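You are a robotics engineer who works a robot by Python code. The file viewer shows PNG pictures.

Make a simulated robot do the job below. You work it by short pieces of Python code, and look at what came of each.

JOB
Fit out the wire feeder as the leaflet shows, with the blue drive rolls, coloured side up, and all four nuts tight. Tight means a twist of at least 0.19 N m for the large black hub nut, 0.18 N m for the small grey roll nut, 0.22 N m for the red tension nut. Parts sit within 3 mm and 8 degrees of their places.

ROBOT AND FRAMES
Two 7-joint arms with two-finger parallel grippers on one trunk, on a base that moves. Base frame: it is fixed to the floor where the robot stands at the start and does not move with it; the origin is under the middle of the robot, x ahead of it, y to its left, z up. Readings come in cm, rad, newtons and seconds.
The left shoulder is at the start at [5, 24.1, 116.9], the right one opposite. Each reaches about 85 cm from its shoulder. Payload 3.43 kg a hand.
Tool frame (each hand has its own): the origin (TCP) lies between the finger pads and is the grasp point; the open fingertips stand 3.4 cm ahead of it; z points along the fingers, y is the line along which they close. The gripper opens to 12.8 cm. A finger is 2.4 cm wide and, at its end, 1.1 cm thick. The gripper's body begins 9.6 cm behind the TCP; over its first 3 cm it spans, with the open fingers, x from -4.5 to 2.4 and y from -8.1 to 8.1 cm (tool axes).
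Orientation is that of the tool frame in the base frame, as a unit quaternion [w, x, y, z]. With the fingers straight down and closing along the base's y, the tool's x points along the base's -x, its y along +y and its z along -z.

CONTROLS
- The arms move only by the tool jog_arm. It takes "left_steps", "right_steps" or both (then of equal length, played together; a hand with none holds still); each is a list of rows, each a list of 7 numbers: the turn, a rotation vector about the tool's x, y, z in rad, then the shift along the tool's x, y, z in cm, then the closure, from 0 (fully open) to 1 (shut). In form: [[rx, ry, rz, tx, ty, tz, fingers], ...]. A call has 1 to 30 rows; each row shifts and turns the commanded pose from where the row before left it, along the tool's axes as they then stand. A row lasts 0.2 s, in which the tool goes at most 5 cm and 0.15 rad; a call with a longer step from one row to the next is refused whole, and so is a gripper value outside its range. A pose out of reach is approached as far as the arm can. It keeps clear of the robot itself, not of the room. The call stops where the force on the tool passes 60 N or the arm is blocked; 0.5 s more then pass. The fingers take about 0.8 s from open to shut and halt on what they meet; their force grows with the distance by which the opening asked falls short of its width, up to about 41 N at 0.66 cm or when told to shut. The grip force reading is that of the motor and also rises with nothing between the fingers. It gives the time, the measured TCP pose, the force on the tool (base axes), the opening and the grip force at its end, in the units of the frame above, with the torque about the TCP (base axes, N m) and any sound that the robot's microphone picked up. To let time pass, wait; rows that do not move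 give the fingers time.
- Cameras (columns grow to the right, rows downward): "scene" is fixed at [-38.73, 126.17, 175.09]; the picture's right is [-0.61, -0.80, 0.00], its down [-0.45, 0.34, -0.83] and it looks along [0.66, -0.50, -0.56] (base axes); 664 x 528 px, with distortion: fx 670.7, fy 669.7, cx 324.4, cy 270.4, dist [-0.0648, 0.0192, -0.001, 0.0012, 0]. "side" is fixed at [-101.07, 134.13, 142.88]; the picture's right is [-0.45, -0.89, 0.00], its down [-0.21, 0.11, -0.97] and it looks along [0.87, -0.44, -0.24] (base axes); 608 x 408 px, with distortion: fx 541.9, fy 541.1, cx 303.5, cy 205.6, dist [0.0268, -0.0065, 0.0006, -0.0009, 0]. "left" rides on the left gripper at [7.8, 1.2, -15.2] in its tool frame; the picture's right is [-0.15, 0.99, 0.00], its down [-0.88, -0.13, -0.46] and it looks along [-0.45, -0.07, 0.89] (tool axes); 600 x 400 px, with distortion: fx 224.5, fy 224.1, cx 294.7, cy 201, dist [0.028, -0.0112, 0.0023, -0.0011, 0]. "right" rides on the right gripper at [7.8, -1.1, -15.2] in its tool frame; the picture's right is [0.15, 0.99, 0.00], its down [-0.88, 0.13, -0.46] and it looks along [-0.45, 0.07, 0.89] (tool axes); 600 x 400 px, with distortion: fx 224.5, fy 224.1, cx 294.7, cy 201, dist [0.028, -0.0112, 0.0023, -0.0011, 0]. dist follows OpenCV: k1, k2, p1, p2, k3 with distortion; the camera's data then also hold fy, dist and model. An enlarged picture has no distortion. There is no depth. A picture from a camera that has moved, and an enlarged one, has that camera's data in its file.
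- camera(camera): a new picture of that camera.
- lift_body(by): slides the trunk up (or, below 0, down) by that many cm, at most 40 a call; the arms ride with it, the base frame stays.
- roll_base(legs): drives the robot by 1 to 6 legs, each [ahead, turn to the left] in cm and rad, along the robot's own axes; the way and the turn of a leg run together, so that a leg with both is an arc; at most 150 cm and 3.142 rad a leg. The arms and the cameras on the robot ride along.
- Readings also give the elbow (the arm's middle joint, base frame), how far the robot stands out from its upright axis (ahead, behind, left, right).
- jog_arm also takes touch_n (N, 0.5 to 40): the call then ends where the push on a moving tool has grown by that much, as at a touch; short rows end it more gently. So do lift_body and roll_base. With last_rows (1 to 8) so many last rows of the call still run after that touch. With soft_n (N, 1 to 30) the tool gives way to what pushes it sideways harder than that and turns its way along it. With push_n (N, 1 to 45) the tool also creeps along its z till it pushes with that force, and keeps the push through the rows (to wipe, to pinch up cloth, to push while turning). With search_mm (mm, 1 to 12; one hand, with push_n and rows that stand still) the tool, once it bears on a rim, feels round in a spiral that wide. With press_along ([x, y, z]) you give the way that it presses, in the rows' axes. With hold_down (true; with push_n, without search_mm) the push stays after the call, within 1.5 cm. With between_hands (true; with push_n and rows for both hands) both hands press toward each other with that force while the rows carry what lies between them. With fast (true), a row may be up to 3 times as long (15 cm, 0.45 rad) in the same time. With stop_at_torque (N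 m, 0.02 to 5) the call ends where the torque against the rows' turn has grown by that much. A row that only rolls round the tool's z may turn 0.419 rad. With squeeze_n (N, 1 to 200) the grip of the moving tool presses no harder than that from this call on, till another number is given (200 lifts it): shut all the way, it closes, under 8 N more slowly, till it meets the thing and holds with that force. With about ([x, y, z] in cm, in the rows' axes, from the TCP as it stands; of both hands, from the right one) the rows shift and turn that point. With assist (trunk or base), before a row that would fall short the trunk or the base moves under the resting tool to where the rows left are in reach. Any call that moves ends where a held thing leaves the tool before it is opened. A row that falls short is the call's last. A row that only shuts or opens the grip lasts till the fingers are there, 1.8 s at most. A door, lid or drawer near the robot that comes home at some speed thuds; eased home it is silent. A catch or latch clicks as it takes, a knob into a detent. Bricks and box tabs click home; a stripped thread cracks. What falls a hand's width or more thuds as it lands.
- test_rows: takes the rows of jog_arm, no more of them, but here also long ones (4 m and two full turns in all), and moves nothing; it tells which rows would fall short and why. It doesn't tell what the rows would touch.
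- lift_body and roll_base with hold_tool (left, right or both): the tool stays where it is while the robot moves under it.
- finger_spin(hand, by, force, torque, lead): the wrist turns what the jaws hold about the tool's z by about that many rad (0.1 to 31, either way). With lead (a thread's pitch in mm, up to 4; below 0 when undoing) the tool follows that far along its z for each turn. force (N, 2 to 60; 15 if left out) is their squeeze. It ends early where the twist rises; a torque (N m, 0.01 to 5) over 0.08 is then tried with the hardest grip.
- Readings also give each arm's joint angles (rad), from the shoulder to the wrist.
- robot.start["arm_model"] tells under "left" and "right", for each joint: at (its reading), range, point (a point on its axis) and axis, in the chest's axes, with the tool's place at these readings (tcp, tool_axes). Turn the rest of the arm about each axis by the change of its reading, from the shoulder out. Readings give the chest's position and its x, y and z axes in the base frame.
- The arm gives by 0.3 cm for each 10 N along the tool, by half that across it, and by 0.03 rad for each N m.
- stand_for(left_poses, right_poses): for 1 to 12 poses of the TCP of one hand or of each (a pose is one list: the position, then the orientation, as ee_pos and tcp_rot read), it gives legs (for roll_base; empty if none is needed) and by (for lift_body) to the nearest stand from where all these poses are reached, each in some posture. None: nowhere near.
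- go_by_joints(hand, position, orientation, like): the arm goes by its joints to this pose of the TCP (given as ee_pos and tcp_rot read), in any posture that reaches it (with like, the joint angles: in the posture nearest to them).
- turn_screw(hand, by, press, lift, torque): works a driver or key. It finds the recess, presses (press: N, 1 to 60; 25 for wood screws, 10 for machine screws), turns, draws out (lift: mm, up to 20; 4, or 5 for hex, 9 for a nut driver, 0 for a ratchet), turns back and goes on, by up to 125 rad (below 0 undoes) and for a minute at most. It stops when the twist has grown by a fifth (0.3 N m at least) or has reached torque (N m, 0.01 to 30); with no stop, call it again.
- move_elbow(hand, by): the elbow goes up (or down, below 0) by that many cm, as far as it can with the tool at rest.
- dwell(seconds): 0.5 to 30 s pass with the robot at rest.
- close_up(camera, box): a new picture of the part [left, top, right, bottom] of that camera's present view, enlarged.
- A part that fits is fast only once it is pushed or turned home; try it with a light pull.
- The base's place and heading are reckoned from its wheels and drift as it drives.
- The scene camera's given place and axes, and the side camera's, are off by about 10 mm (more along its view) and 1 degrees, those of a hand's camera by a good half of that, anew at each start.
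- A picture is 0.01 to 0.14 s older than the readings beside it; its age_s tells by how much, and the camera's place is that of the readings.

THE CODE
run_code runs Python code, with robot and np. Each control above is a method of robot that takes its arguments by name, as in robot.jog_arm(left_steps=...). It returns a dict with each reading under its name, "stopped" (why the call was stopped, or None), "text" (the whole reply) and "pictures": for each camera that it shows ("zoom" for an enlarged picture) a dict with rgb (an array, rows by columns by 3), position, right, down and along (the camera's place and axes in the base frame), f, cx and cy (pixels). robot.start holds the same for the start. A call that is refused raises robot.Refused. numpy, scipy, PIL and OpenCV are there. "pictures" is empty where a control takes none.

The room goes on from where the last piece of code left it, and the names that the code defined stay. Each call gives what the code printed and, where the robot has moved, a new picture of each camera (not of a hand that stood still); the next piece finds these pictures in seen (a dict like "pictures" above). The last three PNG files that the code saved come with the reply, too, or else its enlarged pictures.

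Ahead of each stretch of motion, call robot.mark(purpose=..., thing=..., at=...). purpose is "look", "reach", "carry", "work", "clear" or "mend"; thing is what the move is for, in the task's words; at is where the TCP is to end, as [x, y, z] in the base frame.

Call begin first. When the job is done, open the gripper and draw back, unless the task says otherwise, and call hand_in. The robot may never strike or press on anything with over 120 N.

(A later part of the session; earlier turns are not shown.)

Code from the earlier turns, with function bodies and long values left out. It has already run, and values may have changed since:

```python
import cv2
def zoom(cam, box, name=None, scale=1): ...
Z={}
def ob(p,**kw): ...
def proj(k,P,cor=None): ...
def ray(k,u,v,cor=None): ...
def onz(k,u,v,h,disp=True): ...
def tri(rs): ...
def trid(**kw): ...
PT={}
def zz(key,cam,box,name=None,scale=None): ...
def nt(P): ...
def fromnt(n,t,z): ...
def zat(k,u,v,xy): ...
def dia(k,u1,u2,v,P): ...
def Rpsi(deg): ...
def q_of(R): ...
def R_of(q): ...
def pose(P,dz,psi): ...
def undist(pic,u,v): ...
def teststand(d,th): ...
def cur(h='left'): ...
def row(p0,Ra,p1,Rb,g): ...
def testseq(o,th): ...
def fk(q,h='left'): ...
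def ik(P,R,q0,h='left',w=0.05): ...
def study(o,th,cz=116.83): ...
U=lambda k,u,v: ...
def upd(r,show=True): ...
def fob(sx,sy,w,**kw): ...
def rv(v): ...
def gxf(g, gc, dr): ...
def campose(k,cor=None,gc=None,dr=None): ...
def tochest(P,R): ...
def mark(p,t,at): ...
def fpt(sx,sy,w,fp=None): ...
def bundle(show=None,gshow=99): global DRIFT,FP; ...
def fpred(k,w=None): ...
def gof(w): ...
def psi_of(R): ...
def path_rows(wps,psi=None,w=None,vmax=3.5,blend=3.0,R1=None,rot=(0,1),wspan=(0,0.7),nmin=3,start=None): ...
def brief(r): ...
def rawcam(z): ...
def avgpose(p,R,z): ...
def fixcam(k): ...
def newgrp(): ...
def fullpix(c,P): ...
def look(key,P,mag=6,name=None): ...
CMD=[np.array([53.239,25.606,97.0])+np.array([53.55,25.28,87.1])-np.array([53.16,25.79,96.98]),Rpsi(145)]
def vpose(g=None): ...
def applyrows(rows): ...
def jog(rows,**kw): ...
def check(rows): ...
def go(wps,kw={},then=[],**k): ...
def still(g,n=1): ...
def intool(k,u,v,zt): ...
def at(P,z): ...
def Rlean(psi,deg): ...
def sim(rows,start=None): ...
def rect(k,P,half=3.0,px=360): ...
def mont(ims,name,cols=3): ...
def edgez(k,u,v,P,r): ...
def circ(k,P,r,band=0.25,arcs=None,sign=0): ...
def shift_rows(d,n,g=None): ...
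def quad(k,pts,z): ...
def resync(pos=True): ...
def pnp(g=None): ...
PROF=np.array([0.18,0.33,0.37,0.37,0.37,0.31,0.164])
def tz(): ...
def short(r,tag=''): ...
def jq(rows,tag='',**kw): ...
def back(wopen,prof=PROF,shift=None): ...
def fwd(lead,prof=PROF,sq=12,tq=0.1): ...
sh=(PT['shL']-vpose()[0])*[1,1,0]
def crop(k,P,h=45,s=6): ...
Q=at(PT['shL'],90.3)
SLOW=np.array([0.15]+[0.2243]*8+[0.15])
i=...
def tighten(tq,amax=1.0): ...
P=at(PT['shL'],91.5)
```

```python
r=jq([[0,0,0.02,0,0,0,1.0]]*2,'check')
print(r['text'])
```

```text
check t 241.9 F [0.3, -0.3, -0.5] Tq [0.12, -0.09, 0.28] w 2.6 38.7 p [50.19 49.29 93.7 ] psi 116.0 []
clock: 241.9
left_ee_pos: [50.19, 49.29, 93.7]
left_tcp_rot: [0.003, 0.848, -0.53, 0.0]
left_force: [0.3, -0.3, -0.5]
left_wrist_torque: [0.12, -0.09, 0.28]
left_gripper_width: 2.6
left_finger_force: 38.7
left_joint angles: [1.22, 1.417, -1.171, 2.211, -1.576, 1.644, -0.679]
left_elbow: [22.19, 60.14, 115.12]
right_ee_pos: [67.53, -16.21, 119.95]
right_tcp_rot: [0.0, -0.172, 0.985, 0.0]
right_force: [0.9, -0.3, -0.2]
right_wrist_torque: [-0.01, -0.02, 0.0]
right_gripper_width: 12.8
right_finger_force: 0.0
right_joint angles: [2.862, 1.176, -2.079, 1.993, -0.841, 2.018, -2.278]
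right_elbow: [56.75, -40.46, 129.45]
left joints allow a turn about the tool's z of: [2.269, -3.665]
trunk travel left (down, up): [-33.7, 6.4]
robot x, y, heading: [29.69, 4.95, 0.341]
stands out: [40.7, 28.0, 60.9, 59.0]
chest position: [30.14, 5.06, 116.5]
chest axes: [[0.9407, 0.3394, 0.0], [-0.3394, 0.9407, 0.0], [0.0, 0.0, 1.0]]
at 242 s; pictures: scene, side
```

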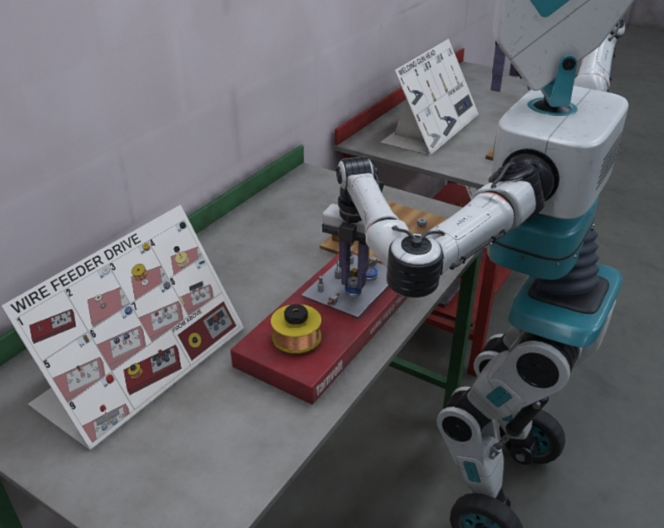

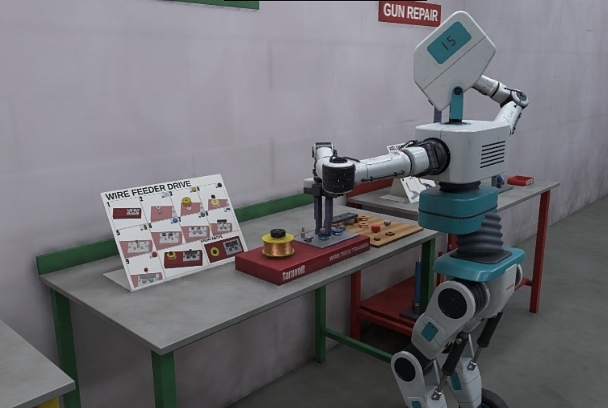

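```python
ob('postL',l36_b=(359,610));ob('postM',l36_b=(317.5,346));ob('shR',l36_b=(638.5,124));pnp()
CMD[0]=vpose()[0]+[0,0,0.03]
mark('clear','grey roll nut',at(CMD[0],98))
jq(still(gof(3.8)),'open')
CMD[1]=cur()[1]
tg=at(PT['grey1'],90.4)
mark('reach','second grey roll nut',at(PT['grey1'],87.4))
go([at(CMD[0],99.5),at(tg,96),tg],psi=119,w=3.8,rot=(0.1,0.9),vmax=4.5,blend=2.5)
newgrp()
look('l37_a',PT['grey1']+[4,3,0],1.9,'a.png')
for n in('grey1','or1','or2'): print(n,(proj('l37_a',PT[n])+.5)*1.8)
```

```text
pnp 3 0 [ 0.199 -0.044  0.033] [-0.06   0.001  0.012] maxres 0.95 tcp [50.229 49.27  93.68 ] true-cmd [ 0.035 -0.047 -0.042]
open t 242.7 F [0.8, 0.0, -0.6] Tq [0.03, 0.0, 0.01] w 3.81 0.1 p [50.18 49.3  93.7 ] psi 115.6 ['left_mean force: [-0.49, 0.05, -0.19]']
clock: 246.0; force: [-0.1, -0.7, -0.4]; wrist_torque: [-0.03, 0.01, -0.02]; gripper_width: 3.81; finger_force: 0.0; joint angles: [1.438, 0.049, -1.529, 1.665, -1.7, 1.621, 0.197]; left joints allow a turn about the tool's z of: [3.142, -2.793]; robot x, y, heading: [29.69, 4.95, 0.341]; chest position: [30.04, 5.1, 116.68]
   TCP [66.65 11.45 90.22] psi 118.66 lean mrad [-0.7  2.7] stopped: None
   meas-cmd [-0.096 -0.109 -0.18 ] 15 rows
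g37 avg pose [66.645 11.482 90.282] cmd [66.746 11.559 90.4  ]
grey1 [700.664 310.181]
or1 [527.615 522.885]
or2 [273.707 286.599]
at 246 s; pictures: scene, left, side, a.png
```

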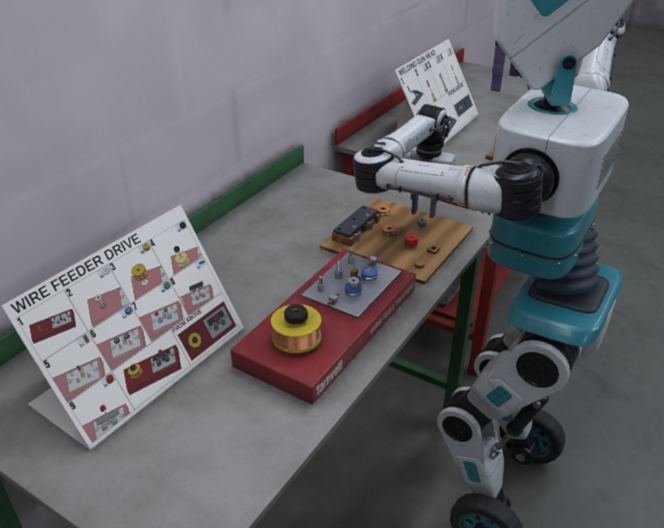

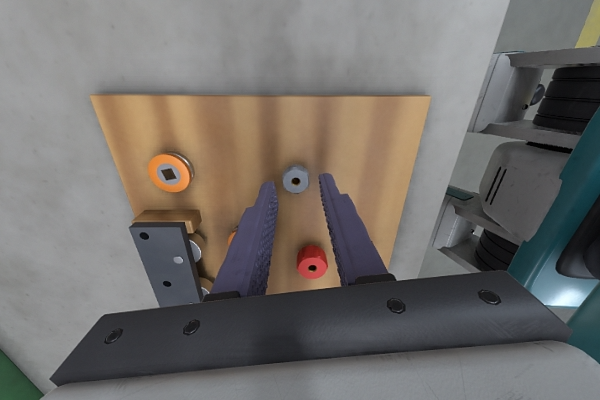

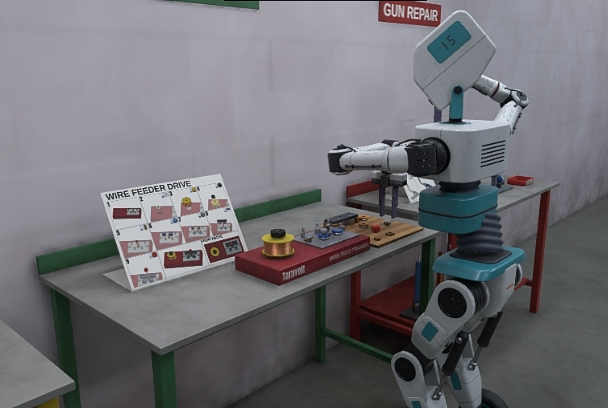

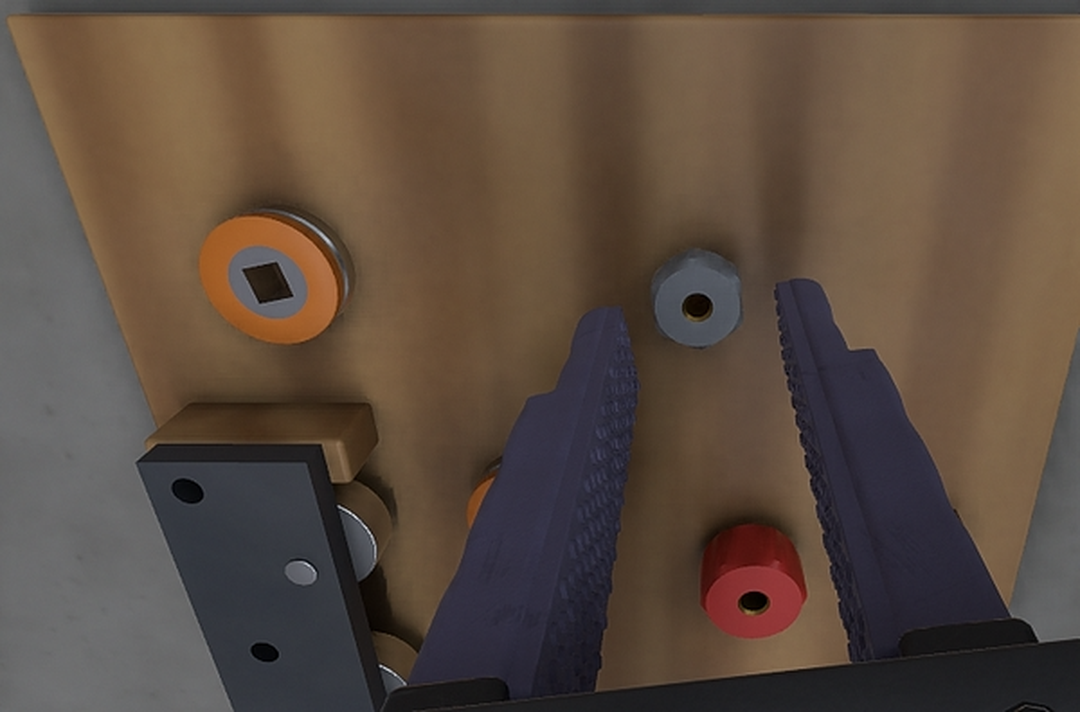

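```python
ob('grey1',l37_a=(697,307));ob('or2',l37_a=(268,283));ob('red',l37_a=(753.5,603));ob('barR',l37_a=(187.5,491));ob('barM',l37_a=(264.5,652));ob('rivR',l37_a=(300.5,572));pnp()
p,R=vpose(); d=at(PT['grey1'],87.45)-p; assert np.hypot(*d[:2])<0.4
CMD[1]=CMD[1]@rv([0,0,0.005])
r=go([CMD[0]+d*[0.85,0.85,1]],psi=119,vmax=1.2,w=3.3,then=still(1),kw=dict(squeeze_n=20))
assert 2.3<r['left_gripper_width']<2.78
newgrp(); look('l38_a',PT['grey1']+[4,3,0],1.9,'b.png')
tg=at(PT['shR'],95.4)+[0.02,0.03,0]
mark('carry','second grey roll nut',at(PT['shR'],94.1))
go([at(CMD[0],96),at(tg,99.5),tg],psi=141.7,rot=(0.1,0.85),vmax=4.0,blend=3.5)
newgrp();p,R=vpose();P=p+R@[0,0,2.45]
look('l39_a',P+[3,1,0],2.4,'a.png');look('d39_g',P,6,'c.png');
for n in('postR','postM'): print(n,(proj('l39_a',PT[n])+.5)*1.8)
```

```text
pnp 6 0 [0.091 0.067 0.306] [-0.137  0.069 -0.035] maxres 0.45 tcp [66.509 11.551 90.247] true-cmd [-0.237 -0.008 -0.153]
clock: 247.9; force: [0.6, -0.2, 0.3]; wrist_torque: [0.0, 0.0, 0.02]; gripper_width: 2.62; finger_force: 17.1; joint angles: [1.396, 0.045, -1.571, 1.641, -1.745, 1.576, 0.188]; left joints allow a turn about the tool's z of: [3.142, -2.967]; robot x, y, heading: [29.69, 4.95, 0.341]; chest position: [30.04, 5.09, 116.68]
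   TCP [66.85 11.45 87.4 ] psi 119.17 lean mrad [-1.7  1. ] stopped: None
   meas-cmd [-0.097 -0.115 -0.203] 5 rows
g38 avg pose [66.895 11.491 87.423] cmd [66.947 11.565 87.603]
clock: 251.3; force: [-0.7, 0.5, -0.7]; wrist_torque: [0.0, 0.0, 0.0]; gripper_width: 2.62; finger_force: 17.0; joint angles: [1.388, 1.22, -1.285, 2.285, -1.546, 1.698, 0.045]; left joints allow a turn about the tool's z of: [2.967, -2.967]; robot x, y, heading: [29.68, 4.95, 0.341]; chest position: [30.03, 5.09, 116.68]
   TCP [52.44 42.66 95.26] psi 141.83 lean mrad [ 0. -0.] stopped: None
   meas-cmd [-0.163 -0.052 -0.14 ] 15 rows
g39 avg pose [52.376 42.609 95.191] cmd [52.603 42.712 95.4  ]
postR [411.952 121.031]
postM [339.19  447.293]
at 251 s; pictures: scene, left, side, b.png, a.png, c.png
```

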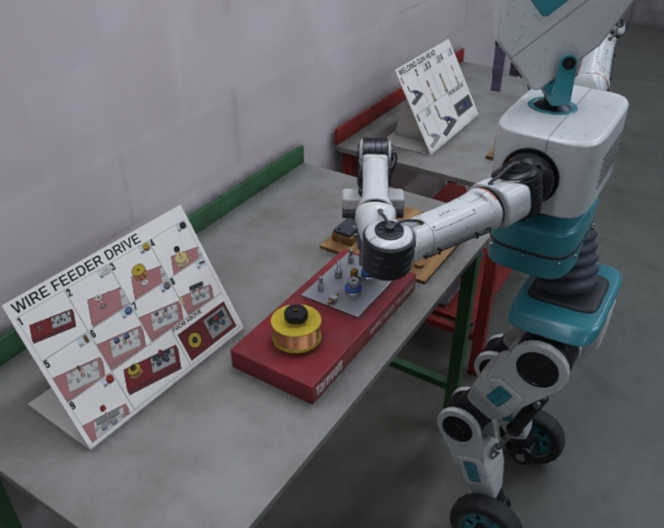

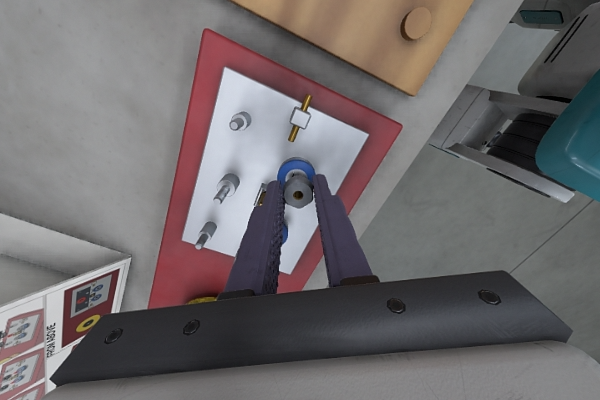

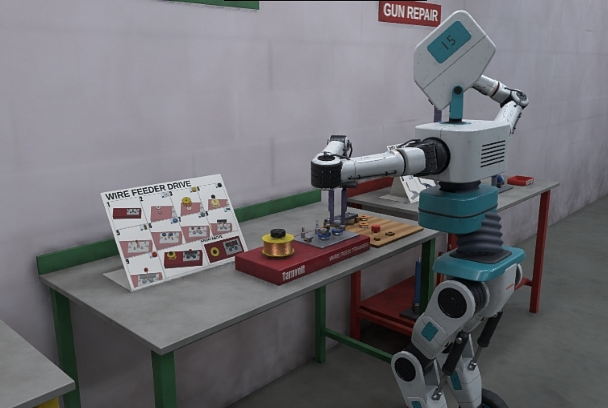

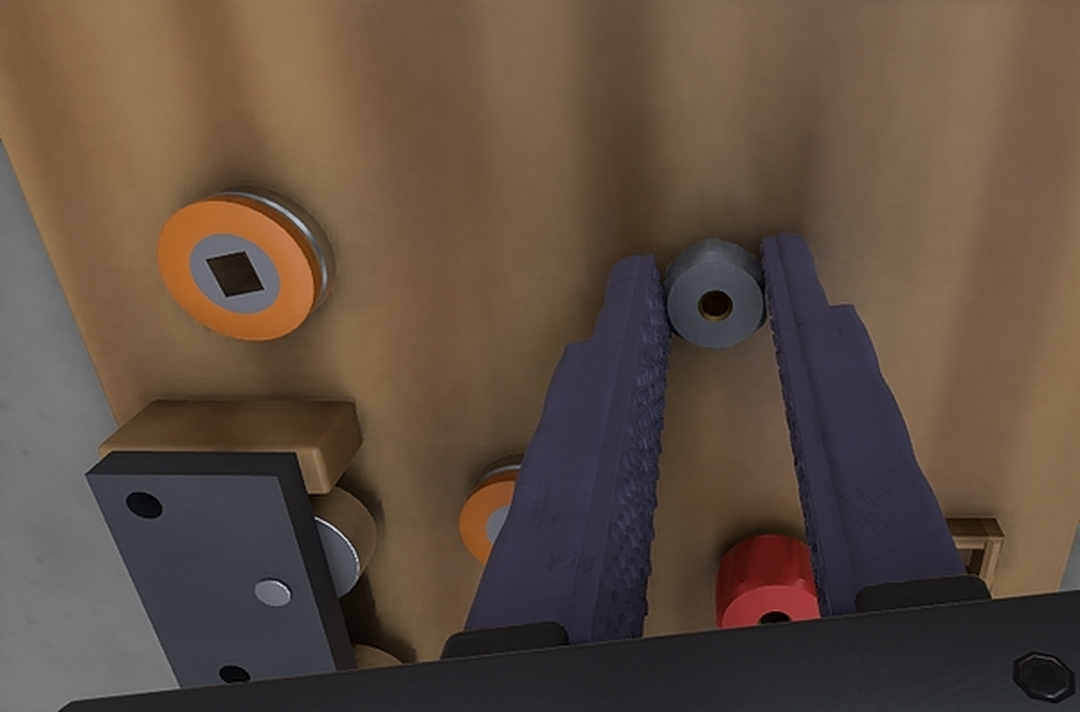

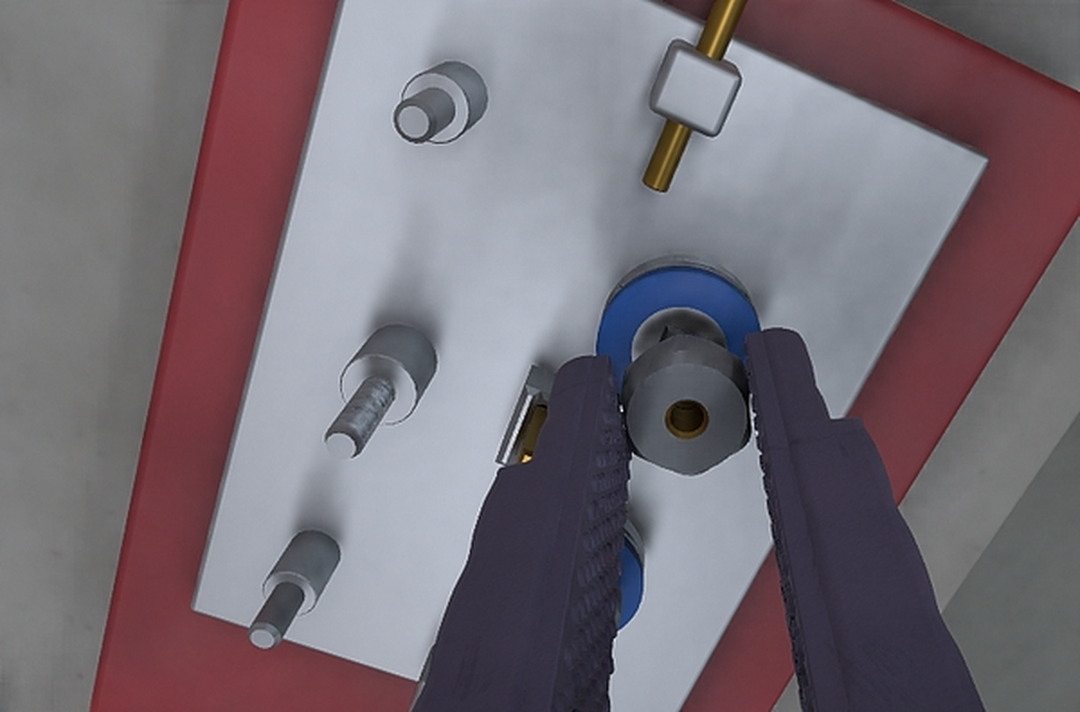

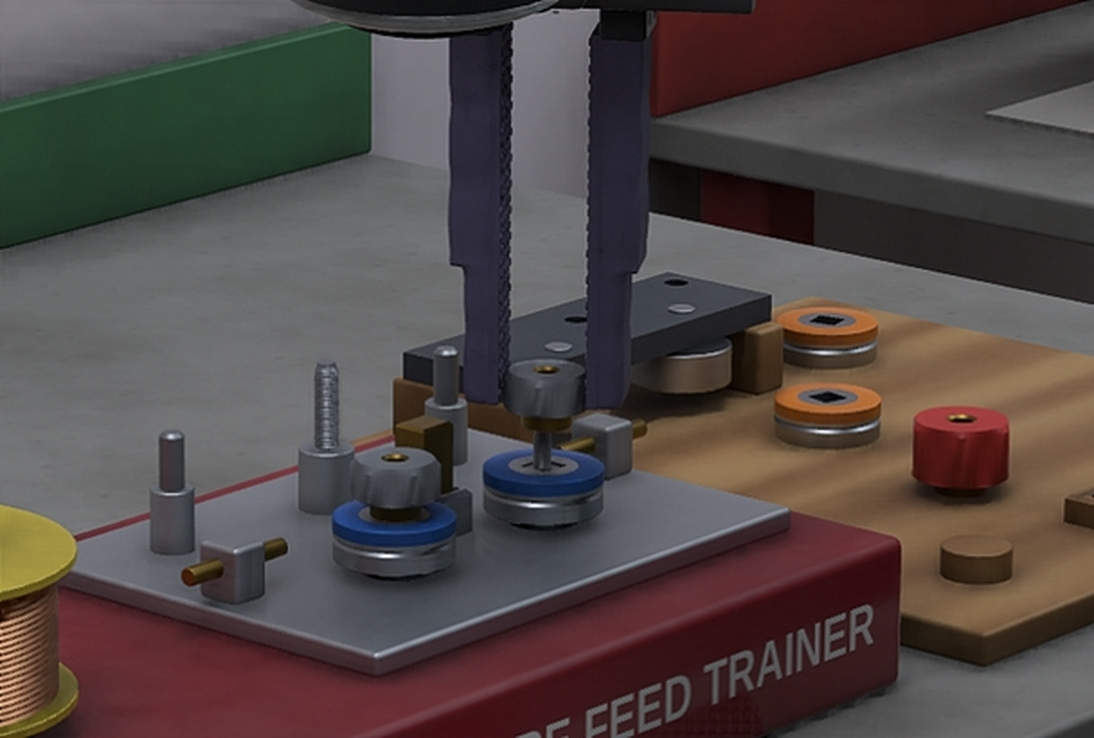

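```python
ob('postR',l39_a=(412.5,122));ob('postM',l39_a=(341,447));ob('postL',l39_a=(262.5,638.5));pnp()
p,R=vpose(); W=trid(l39_a=(687,419.5),d39_g=(546,370)); w=R.T@(W-p); print(w,W,PT['shR']-W)
print('left nut top',zat('d39_g',395,458,PT['shL']))
d=PT['shR']-W; d[2]=-0.15; assert np.hypot(*d[:2])<0.3
print(robot.test_rows(left_steps=[[0,0,0,0,0,1.5,1],[0,0,2.1,0,0,0,1]])['text'])
r=jog(shift_rows(d,2)+shift_rows([0,0,-1.4],14),touch_n=3)
newgrp();p,R=vpose();P=at(PT['shR'],91.5)
look('l40_a',P+[3,1,0],2.4,'a.png');look('d40_g',P,6,'c.png');
for n in('postR','postM','postL'): print(n,(proj('l40_a',PT[n])+.5)*1.8)
```

```text
pnp 3 0 [ 0.174  0.023 -0.274] [ 0.018 -0.015  0.064] maxres 0.52 tcp [52.394 42.594 95.254] true-cmd [-0.209 -0.118 -0.146]
[-0.084 -0.023  2.54 ] [52.34  42.668 92.714] [ 0.242  0.014 -2.04 ]
left nut top 91.32729209662524
every row is in reach
clock: 254.5; force: [0.0, -0.3, 0.2]; wrist_torque: [0.02, 0.08, 0.0]; gripper_width: 2.62; finger_force: 17.0; joint angles: [1.363, 1.215, -1.299, 2.278, -1.576, 1.679, 0.042]; left joints allow a turn about the tool's z of: [2.967, -2.967]; robot x, y, heading: [29.69, 4.95, 0.341]; chest position: [30.03, 5.09, 116.68]; stopped in row 13 (left hand): the force on the tool changed by as much as was asked; the commanded pose now lies on the row's line, as far along as the tool got
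   TCP [52.68 42.62 94.21] psi 141.83 lean mrad [-1.2  2.5] stopped: stopped in row 13 (left hand): the force on the tool changed by as much as was asked; the commanded pose now lies on the row's line, as far along as the tool got
   meas-cmd [-0.165 -0.106  0.36 ] 16 rows
g40 avg pose [52.667 42.609 94.198] cmd [52.845 42.726 93.85 ]
postR [407.524 141.154]
postM [331.756 479.117]
postL [251.217 672.908]
at 254 s; pictures: scene, left, side, a.png, c.png
```

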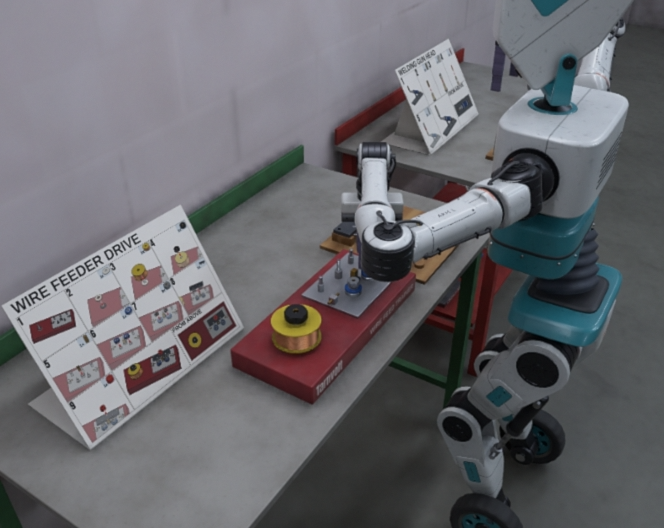

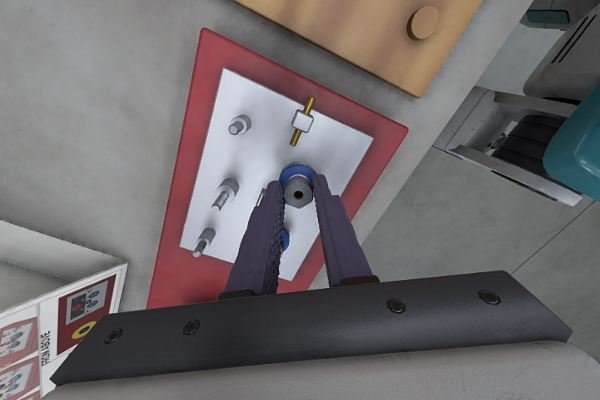

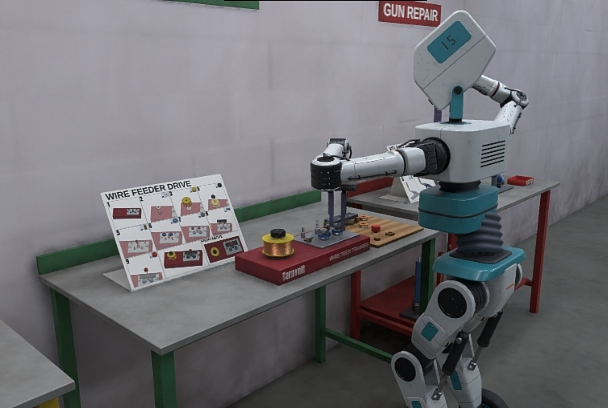

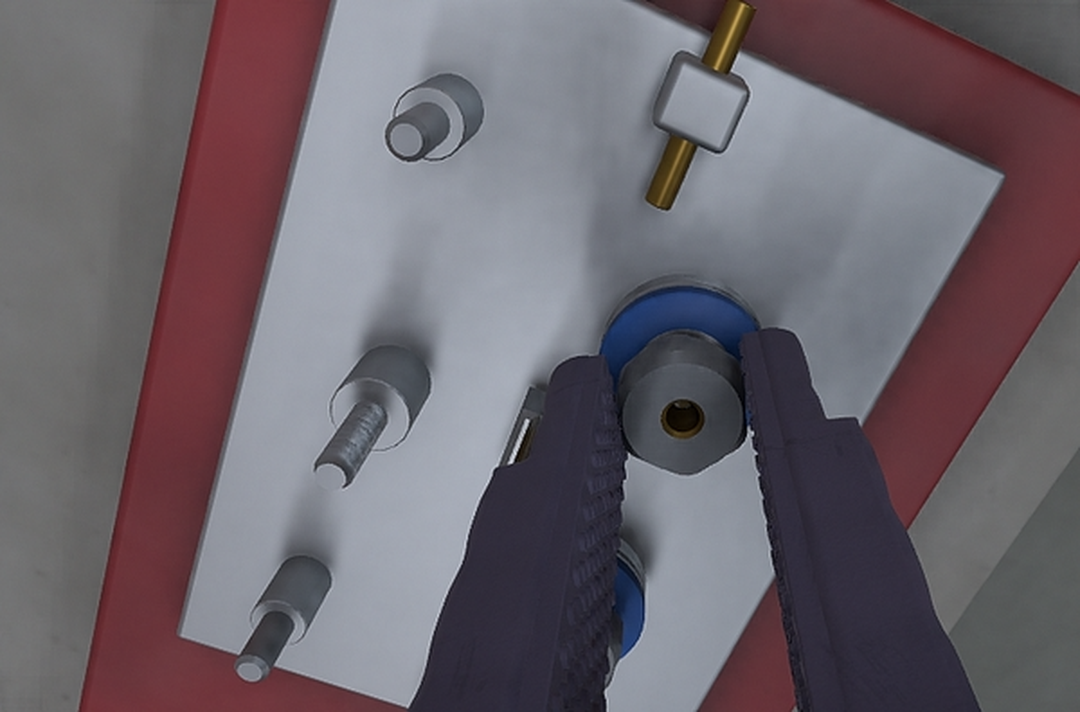

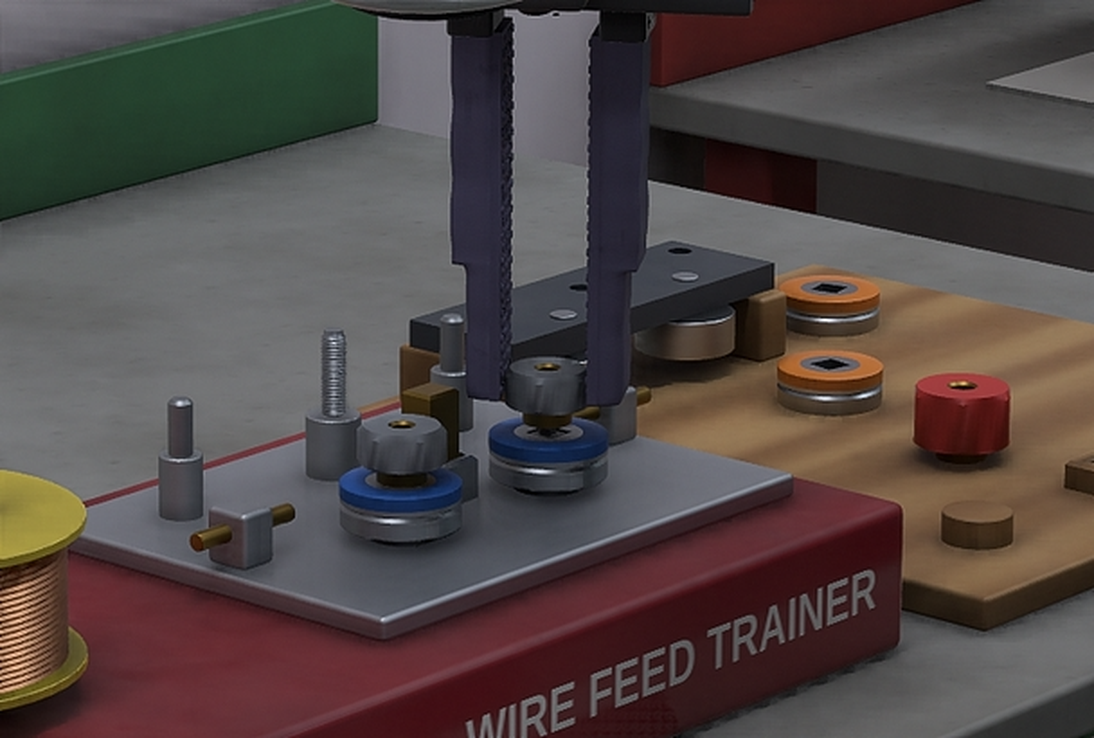

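```python
ob('postR',l40_a=(405,139.5));ob('postM',l40_a=(330,477));ob('postL',l40_a=(249.5,672));pnp()
print('nut top',zat('d40_g',547,367,PT['shR']))
CMD[0]=vpose()[0].copy()
def first(wx,lead,prof=PROF):
    rows=[]
    for i,a in enumerate(prof):
        c=np.array([wx,0,0]); s=c-rv([0,0,a])@c; rows.append([0,0,float(a),float(s[0]),float(s[1]),float(a/(2*np.pi)*lead+(0.04 if i<1 else 0)),1.0])
    return jq(rows,'fwd',stop_at_torque=0.12)
mark('work','second grey roll nut',at(PT['shR'],93.85))
r=first(w[0],0.1)
sh=(PT['shR']-CMD[0])*[1,1,0]; print(sh)
if not r['stopped']:
  for i in range(12):
    r=back(3.35,shift=sh)
    if r['stopped'] or np.linalg.norm(r['left_force'])>5: break
    r=fwd(0.1,prof=PROF if i<8 else SLOW,sq=14,tq=0.09)
    if r['stopped'] or np.linalg.norm(r['left_force'])>8: break
    sh=np.array(r['left_force'])*[0.005,0.005,0] if np.hypot(*r['left_force'][:2])>2.5 else None
print(i)
newgrp();P=at(PT['shR'],91.5)
look('l41_a',P,4,'a.png');look('d41_g',P,6,'c.png');
```

```text
pnp 3 0 [-0.074 -0.001 -0.095] [-0.048 -0.004  0.011] maxres 0.52 tcp [52.619 42.605 94.208] true-cmd [-0.226 -0.12   0.358]
nut top 91.6961832790431
fwd t 256.2 F [-0.2, 0.9, 2.4] Tq [-0.02, 0.05, 0.02] w 2.62 16.7 p [52.43 42.64 94.14] psi 21.9 []
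[ 0.107  0.055 -0.   ]
back t 258.4 F [0.7, -0.4, 0.1] Tq [-0.02, -0.02, -0.02] w 3.31 0.0 p [52.59 42.7  94.04] psi 142.2 []
shut t 259.3 F [-0.1, -0.3, 0.2] Tq [-0.01, -0.01, -0.02] w 2.63 11.8 p [52.58 42.69 94.04] psi 141.8 ['left_mean force: [0.05, 0.19, -0.05]']
fwd  t 261.1 F [-0.3, 0.8, 0.1] Tq [-0.06, 0.03, 0.04] w 2.63 11.5 p [52.6  42.69 94.01] psi 21.8 []
back t 263.4 F [0.3, -0.6, -0.5] Tq [-0.02, 0.05, 0.03] w 3.34 0.0 p [52.62 42.73 94.14] psi 142.2 []
shut t 264.4 F [-0.2, -0.9, -0.8] Tq [-0.02, 0.0, -0.01] w 2.63 11.6 p [52.58 42.68 94.14] psi 141.8 ['left_mean force: [-0.16, -0.38, 0.0]']
fwd  t 266.2 F [-1.7, 1.8, -0.2] Tq [0.06, 0.07, 0.03] w 2.65 11.3 p [52.54 42.65 94.  ] psi 21.9 []
back t 268.7 F [0.2, -0.1, 0.0] Tq [0.02, -0.02, -0.03] w 3.33 0.1 p [52.57 42.66 93.97] psi 142.0 []
shut t 269.7 F [0.7, -0.6, -0.5] Tq [0.01, 0.02, -0.01] w 2.62 11.9 p [52.54 42.63 93.97] psi 142.1 ['left_mean force: [-0.4, -0.14, 0.18]']
fwd  t 271.5 F [-2.9, -1.0, -0.2] Tq [0.02, 0.04, 0.02] w 2.62 10.7 p [52.6  42.55 94.11] psi 21.8 []
back t 273.7 F [-0.3, -0.3, -0.6] Tq [0.0, 0.0, 0.02] w 3.32 0.1 p [52.54 42.77 93.98] psi 142.2 []
shut t 274.8 F [0.5, 0.2, 0.1] Tq [0.02, 0.08, -0.01] w 2.66 11.0 p [52.52 42.7  94.01] psi 141.8 ['left_mean force: [-0.41, -0.09, -0.05]']
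fwd  t 276.5 F [0.5, -0.4, 0.4] Tq [0.02, -0.01, 0.0] w 2.66 10.8 p [52.53 42.7  93.98] psi 21.7 []
back t 278.8 F [-0.3, 0.1, 0.0] Tq [0.0, -0.01, 0.0] w 3.36 0.0 p [52.54 42.64 93.87] psi 142.1 []
shut t 280.2 F [-0.1, -0.3, 0.4] Tq [0.03, 0.02, 0.0] w 2.65 11.7 p [52.55 42.61 93.87] psi 142.1 ['left_mean force: [-0.01, -0.07, 0.0]']
fwd  t 282.0 F [-2.7, 1.0, 0.0] Tq [0.0, 0.0, 0.03] w 2.65 10.8 p [52.53 42.63 93.81] psi 21.9 []
back t 284.3 F [0.3, 0.1, -0.6] Tq [-0.03, 0.05, 0.01] w 3.35 0.0 p [52.54 42.61 93.84] psi 142.2 []
shut t 285.3 F [0.2, 0.6, 1.2] Tq [0.04, 0.0, 0.01] w 2.64 11.9 p [52.57 42.63 93.84] psi 142.0 ['left_mean force: [0.15, 0.09, 0.38]']
fwd  t 287.1 F [-0.8, -0.6, 0.7] Tq [0.0, -0.06, 0.02] w 2.64 11.1 p [52.55 42.65 93.8 ] psi 21.8 []
back t 289.5 F [0.2, 0.1, 0.3] Tq [0.04, 0.01, 0.0] w 3.31 0.1 p [52.56 42.66 93.8 ] psi 141.8 []
shut t 290.5 F [-0.5, 0.0, 0.4] Tq [-0.06, -0.04, -0.01] w 2.66 12.0 p [52.57 42.6  93.95] psi 142.0 ['left_mean force: [0.19, -0.23, -0.17]']
fwd  t 292.3 F [0.0, 0.7, -0.1] Tq [-0.03, 0.04, 0.06] w 2.66 11.8 p [52.52 42.6  93.92] psi 21.9 []
back t 294.5 F [0.0, 0.1, 0.2] Tq [0.0, -0.02, -0.03] w 3.33 0.0 p [52.54 42.63 93.91] psi 142.2 []
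shut t 295.7 F [-0.1, 0.0, 0.6] Tq [0.05, -0.04, 0.02] w 2.64 11.0 p [52.53 42.61 93.91] psi 141.8 ['left_mean force: [-0.06, 0.07, 0.16]']
fwd  t 297.5 F [-1.0, 0.4, 0.0] Tq [-0.02, -0.04, 0.03] w 2.63 12.0 p [52.58 42.7  93.83] psi 21.9 []
back t 299.7 F [-0.2, 0.4, 0.6] Tq [-0.01, -0.03, -0.03] w 3.32 0.0 p [52.6  42.72 93.83] psi 142.2 []
shut t 300.7 F [0.1, -0.4, -0.2] Tq [0.03, 0.02, 0.04] w 2.65 11.6 p [52.58 42.7  93.82] psi 141.8 ['left_mean force: [-0.09, -0.33, -0.17]']
fwd  t 303.1 F [0.6, -0.2, 0.1] Tq [0.02, -0.01, 0.02] w 2.65 11.3 p [52.58 42.72 93.79] psi 22.1 []
back t 305.5 F [-0.3, -0.4, 0.8] Tq [-0.03, -0.03, -0.02] w 3.35 0.1 p [52.6  42.74 93.79] psi 142.2 []
shut t 306.5 F [-0.4, -0.2, -0.2] Tq [-0.05, 0.02, -0.02] w 2.67 11.3 p [52.57 42.71 93.79] psi 141.8 ['left_mean force: [-0.3, -0.32, -0.04]']
fwd  t 308.2 F [-0.1, -0.2, 0.4] Tq [0.0, -0.01, -0.11] w 2.6 9.0 p [52.58 42.71 93.78] psi 82.7 ['stopped in row 7 (left hand): the torque grew by the amount asked; the commanded pose is now the measured one']
9
g41 avg pose [52.683 42.715 93.771] cmd [52.555 42.682 93.802]
at 308 s; pictures: scene, left, side, a.png, c.png
```

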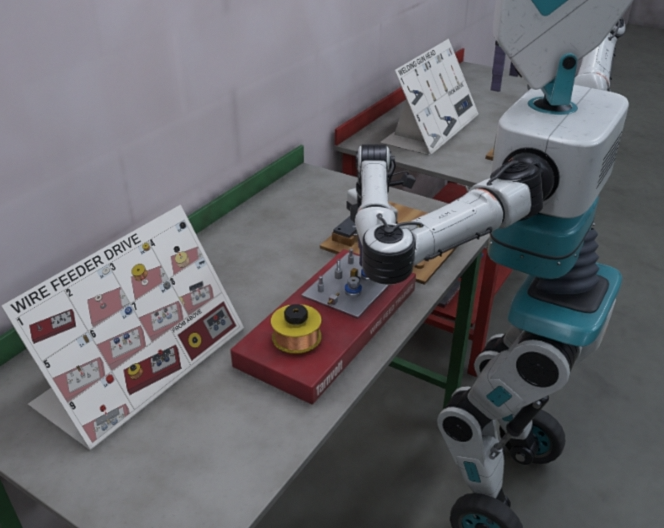

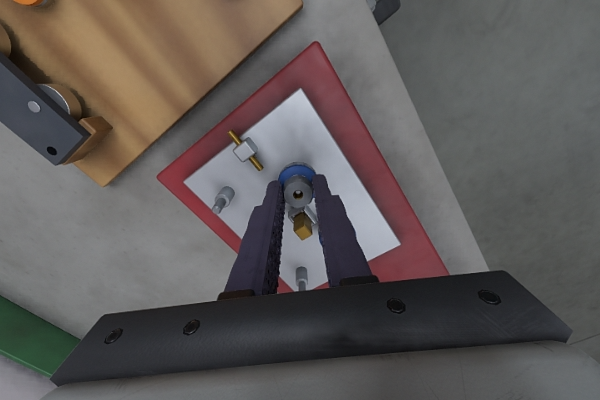

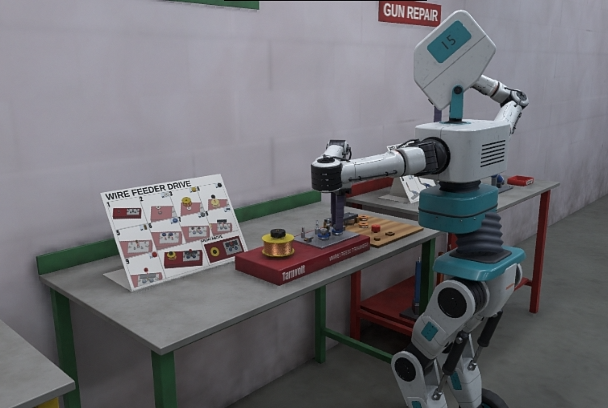

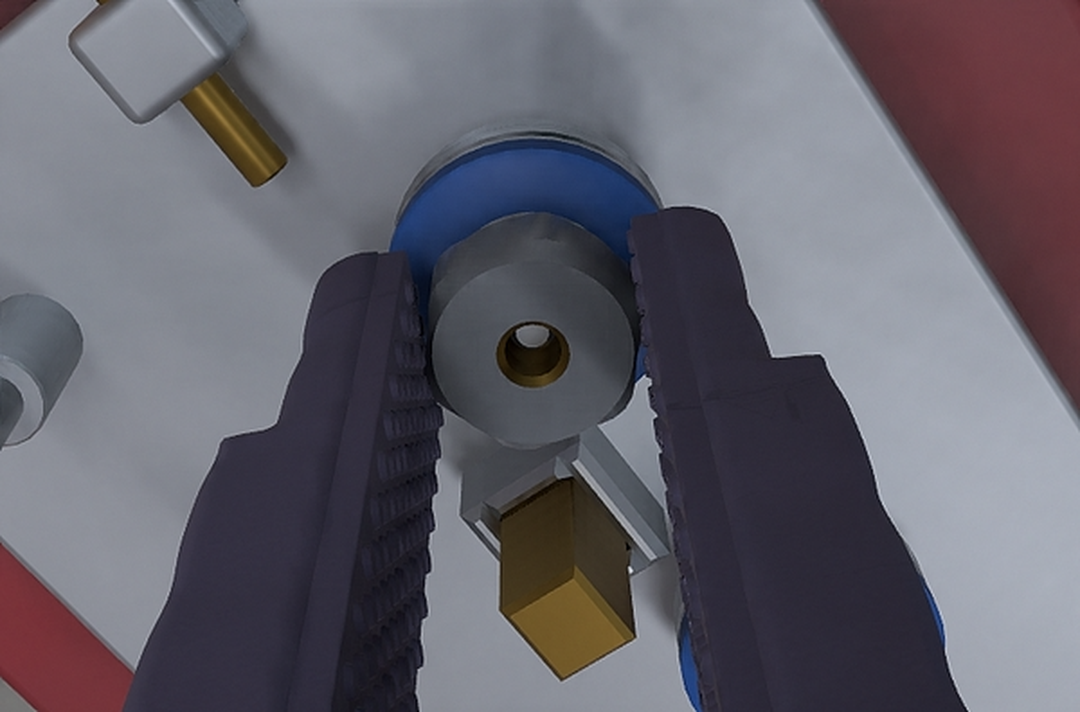

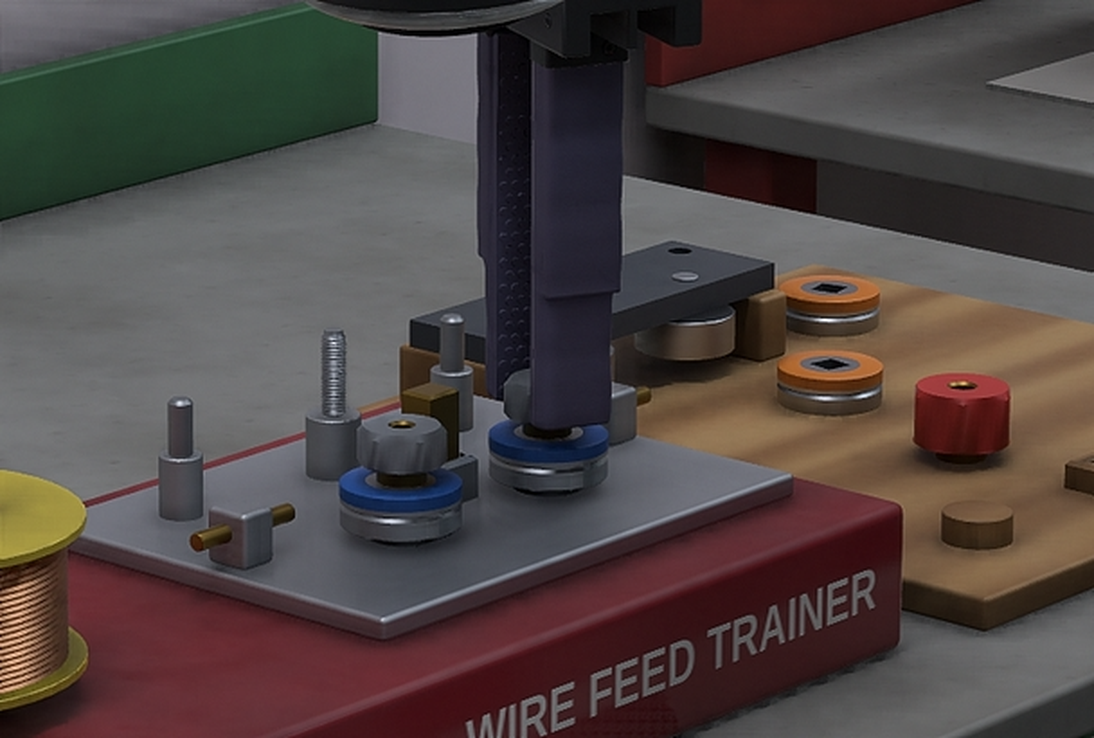

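```python
def tighten2(target,psimin,step=0.07):
    jq(still(1),'grip',squeeze_n=200)
    for j in range(16):
        s=step if tz()<target-0.06 else 0.045
        r=jq([[0,0,s/2,0,0,0,1.0]]*2,'tight',stop_at_torque=0.6)
        if r['stopped'] or tz()>=target or psi_of(cur()[1])<psimin: break
    return r
r=tighten2(0.26,26)
newgrp();P=at(PT['shR'],91.5)
look('l42_a',P+[3,0,0],2.4,'a.png')
for n in('postR','postM','postL'): print(n,(proj('l42_a',PT[n])+.5)*1.8)
```

```text
grip t 308.9 F [-0.2, 0.1, -0.8] Tq [-0.03, -0.05, 0.0] w 2.54 38.5 p [52.58 42.71 93.78] psi 83.0 ['left_mean force: [-0.12, -0.26, 0.07]']
tight t 309.6 F [-1.0, -0.5, 0.0] Tq [-0.03, -0.01, 0.19] w 2.54 38.0 p [52.58 42.71 93.78] psi 79.4 []
tight t 310.2 F [0.4, 0.3, -0.2] Tq [0.07, -0.08, 0.29] w 2.54 38.6 p [52.61 42.59 93.76] psi 75.5 []
g42 avg pose [52.581 42.646 93.731] cmd [52.555 42.682 93.802]
postR [343.33 406.23]
postM [583.792 601.186]
postL [753.201 729.417]
at 310 s; pictures: scene, left, side, a.png
```

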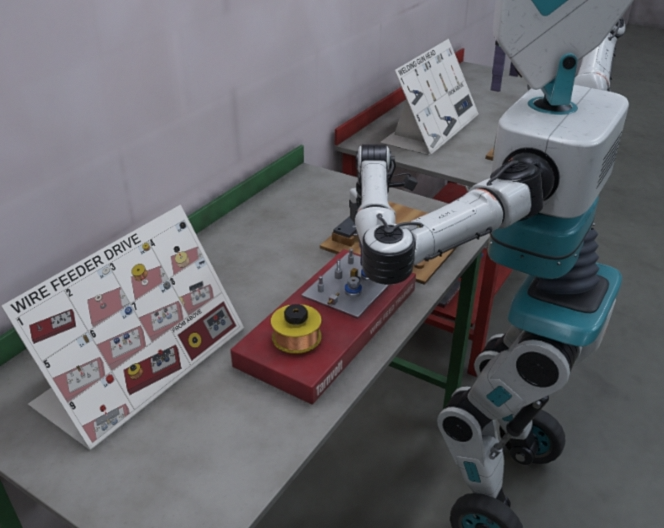

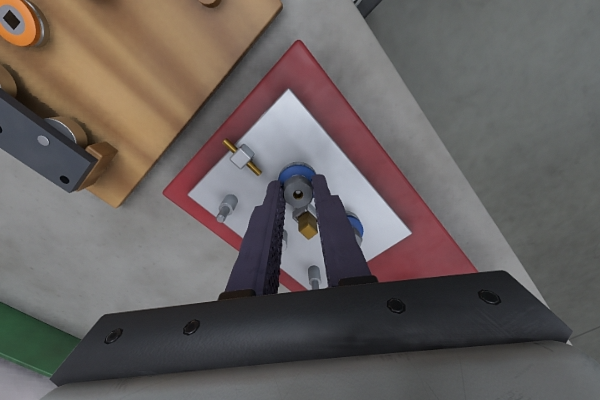

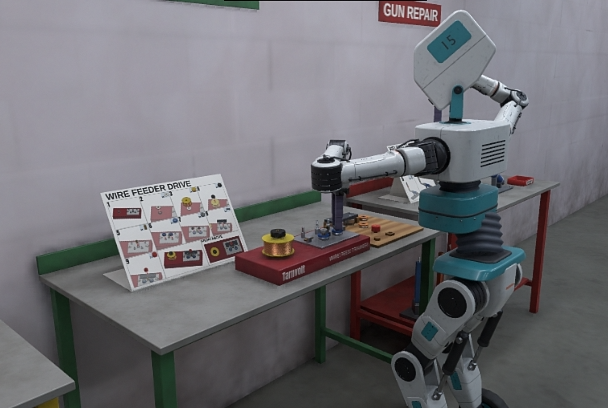

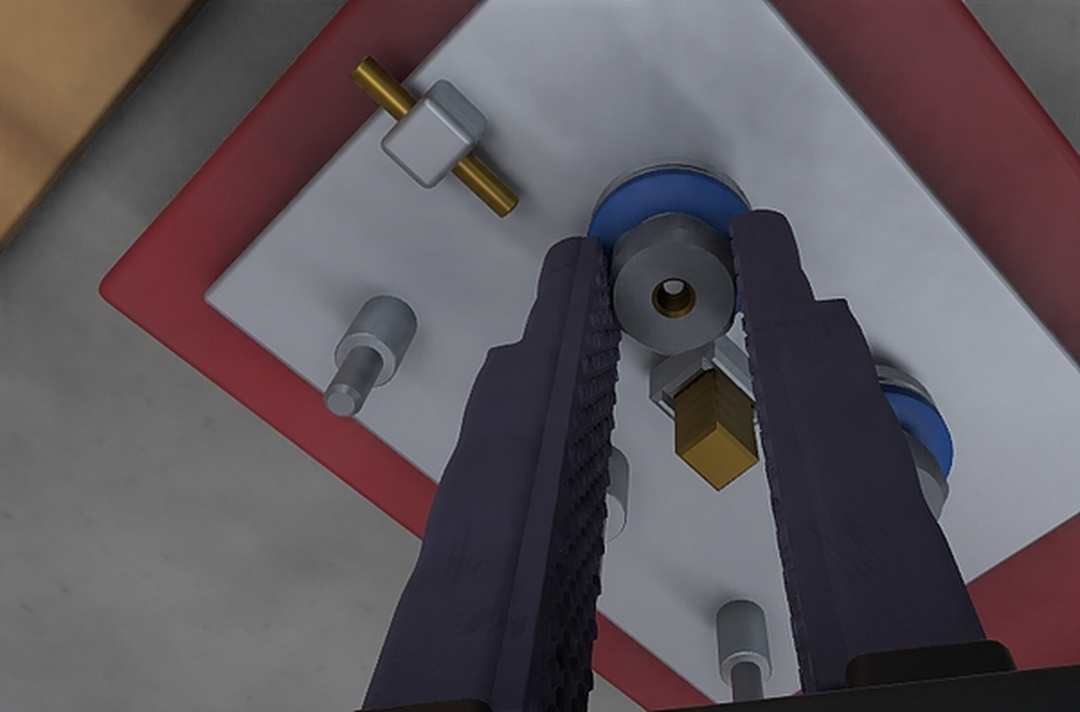

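```python
short(robot.dwell(seconds=0.5),'rest')
ob('postR',l42_a=(340,404));pnp()
zb=PT['barM'][2]
for n in('barL','barM','barR','postL','postM','postR'): print(n,nt(PT[n]))
OFF=(PT['postL']+PT['postM']+PT['postR']-PT['barL']-PT['barM']-PT['barR'])/3*[1,1,0]
for k,u,v in [('l17_d',115,37),('l17_d',531,615),('l17_d',720,593),('l11_c',257,324),('l11_c',603,629),('l38_a',86,474),('l38_a',277,477),('l29_a',415,282)]: P=onz(k,u,v,zb); print(k,nt(P),'fitted',nt(P+OFF))
P=onz('l2_b',688,406,zb); print('bottom',zat('l2_b',734,404,P))
print('hole r',circ('l29_a',PT['barL'],0.45,0.12),circ('l29_a',PT['barM'],0.45,0.12))
print('post shoulder',zat('d41_g',180,457,PT['postL']),zat('d41_g',333,415,PT['postM']))
print('roll front',nt(onz('l29_a',627,302,85.6)+OFF))
```

```text
rest t 310.7 F [1.4, -0.8, 0.0] Tq [0.04, 0.32, 0.18] w 2.54 39.0 p [52.61 42.59 93.76] psi 75.3 ['left_mean force: [-0.18, -0.51, 0.03]']
pnp 1 0 [0.021 0.006 0.067] [-0.036  0.068  0.005] maxres 0.13 tcp [52.545 42.714 93.736] true-cmd [-0.01   0.032 -0.066]
barL [81.619  6.447 86.64 ]
barM [81.023 -0.036 86.63 ]
barR [81.597 -6.533 86.635]
postL [70.501 32.437 91.502]
postM [69.883 25.958 92.511]
postR [70.474 19.446 91.499]
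l17_d [82.795 -7.495 86.63 ] fitted [71.668 18.492 86.63 ]
l17_d [82.827  7.419 86.63 ] fitted [71.7   33.407 86.63 ]
l17_d [77.92   7.427 86.63 ] fitted [66.792 33.415 86.63 ]
l11_c [82.809  7.434 86.63 ] fitted [71.682 33.422 86.63 ]
l11_c [77.925  7.431 86.63 ] fitted [66.798 33.419 86.63 ]
l38_a [82.798 -7.65  86.63 ] fitted [71.671 18.337 86.63 ]
l38_a [77.966 -7.593 86.63 ] fitted [66.838 18.395 86.63 ]
l29_a [77.924  7.435 86.63 ] fitted [66.797 33.422 86.63 ]
bottom 85.64180134263302
hole r (array([74.662, 33.579, 86.64 ]), 0.451, 180) (array([76.275, 27.253, 86.63 ]), 0.45, 180)
post shoulder 89.63503498262388 89.69952660281801
roll front [66.055 29.476 85.6  ]
at 311 s; pictures: scene, side
```

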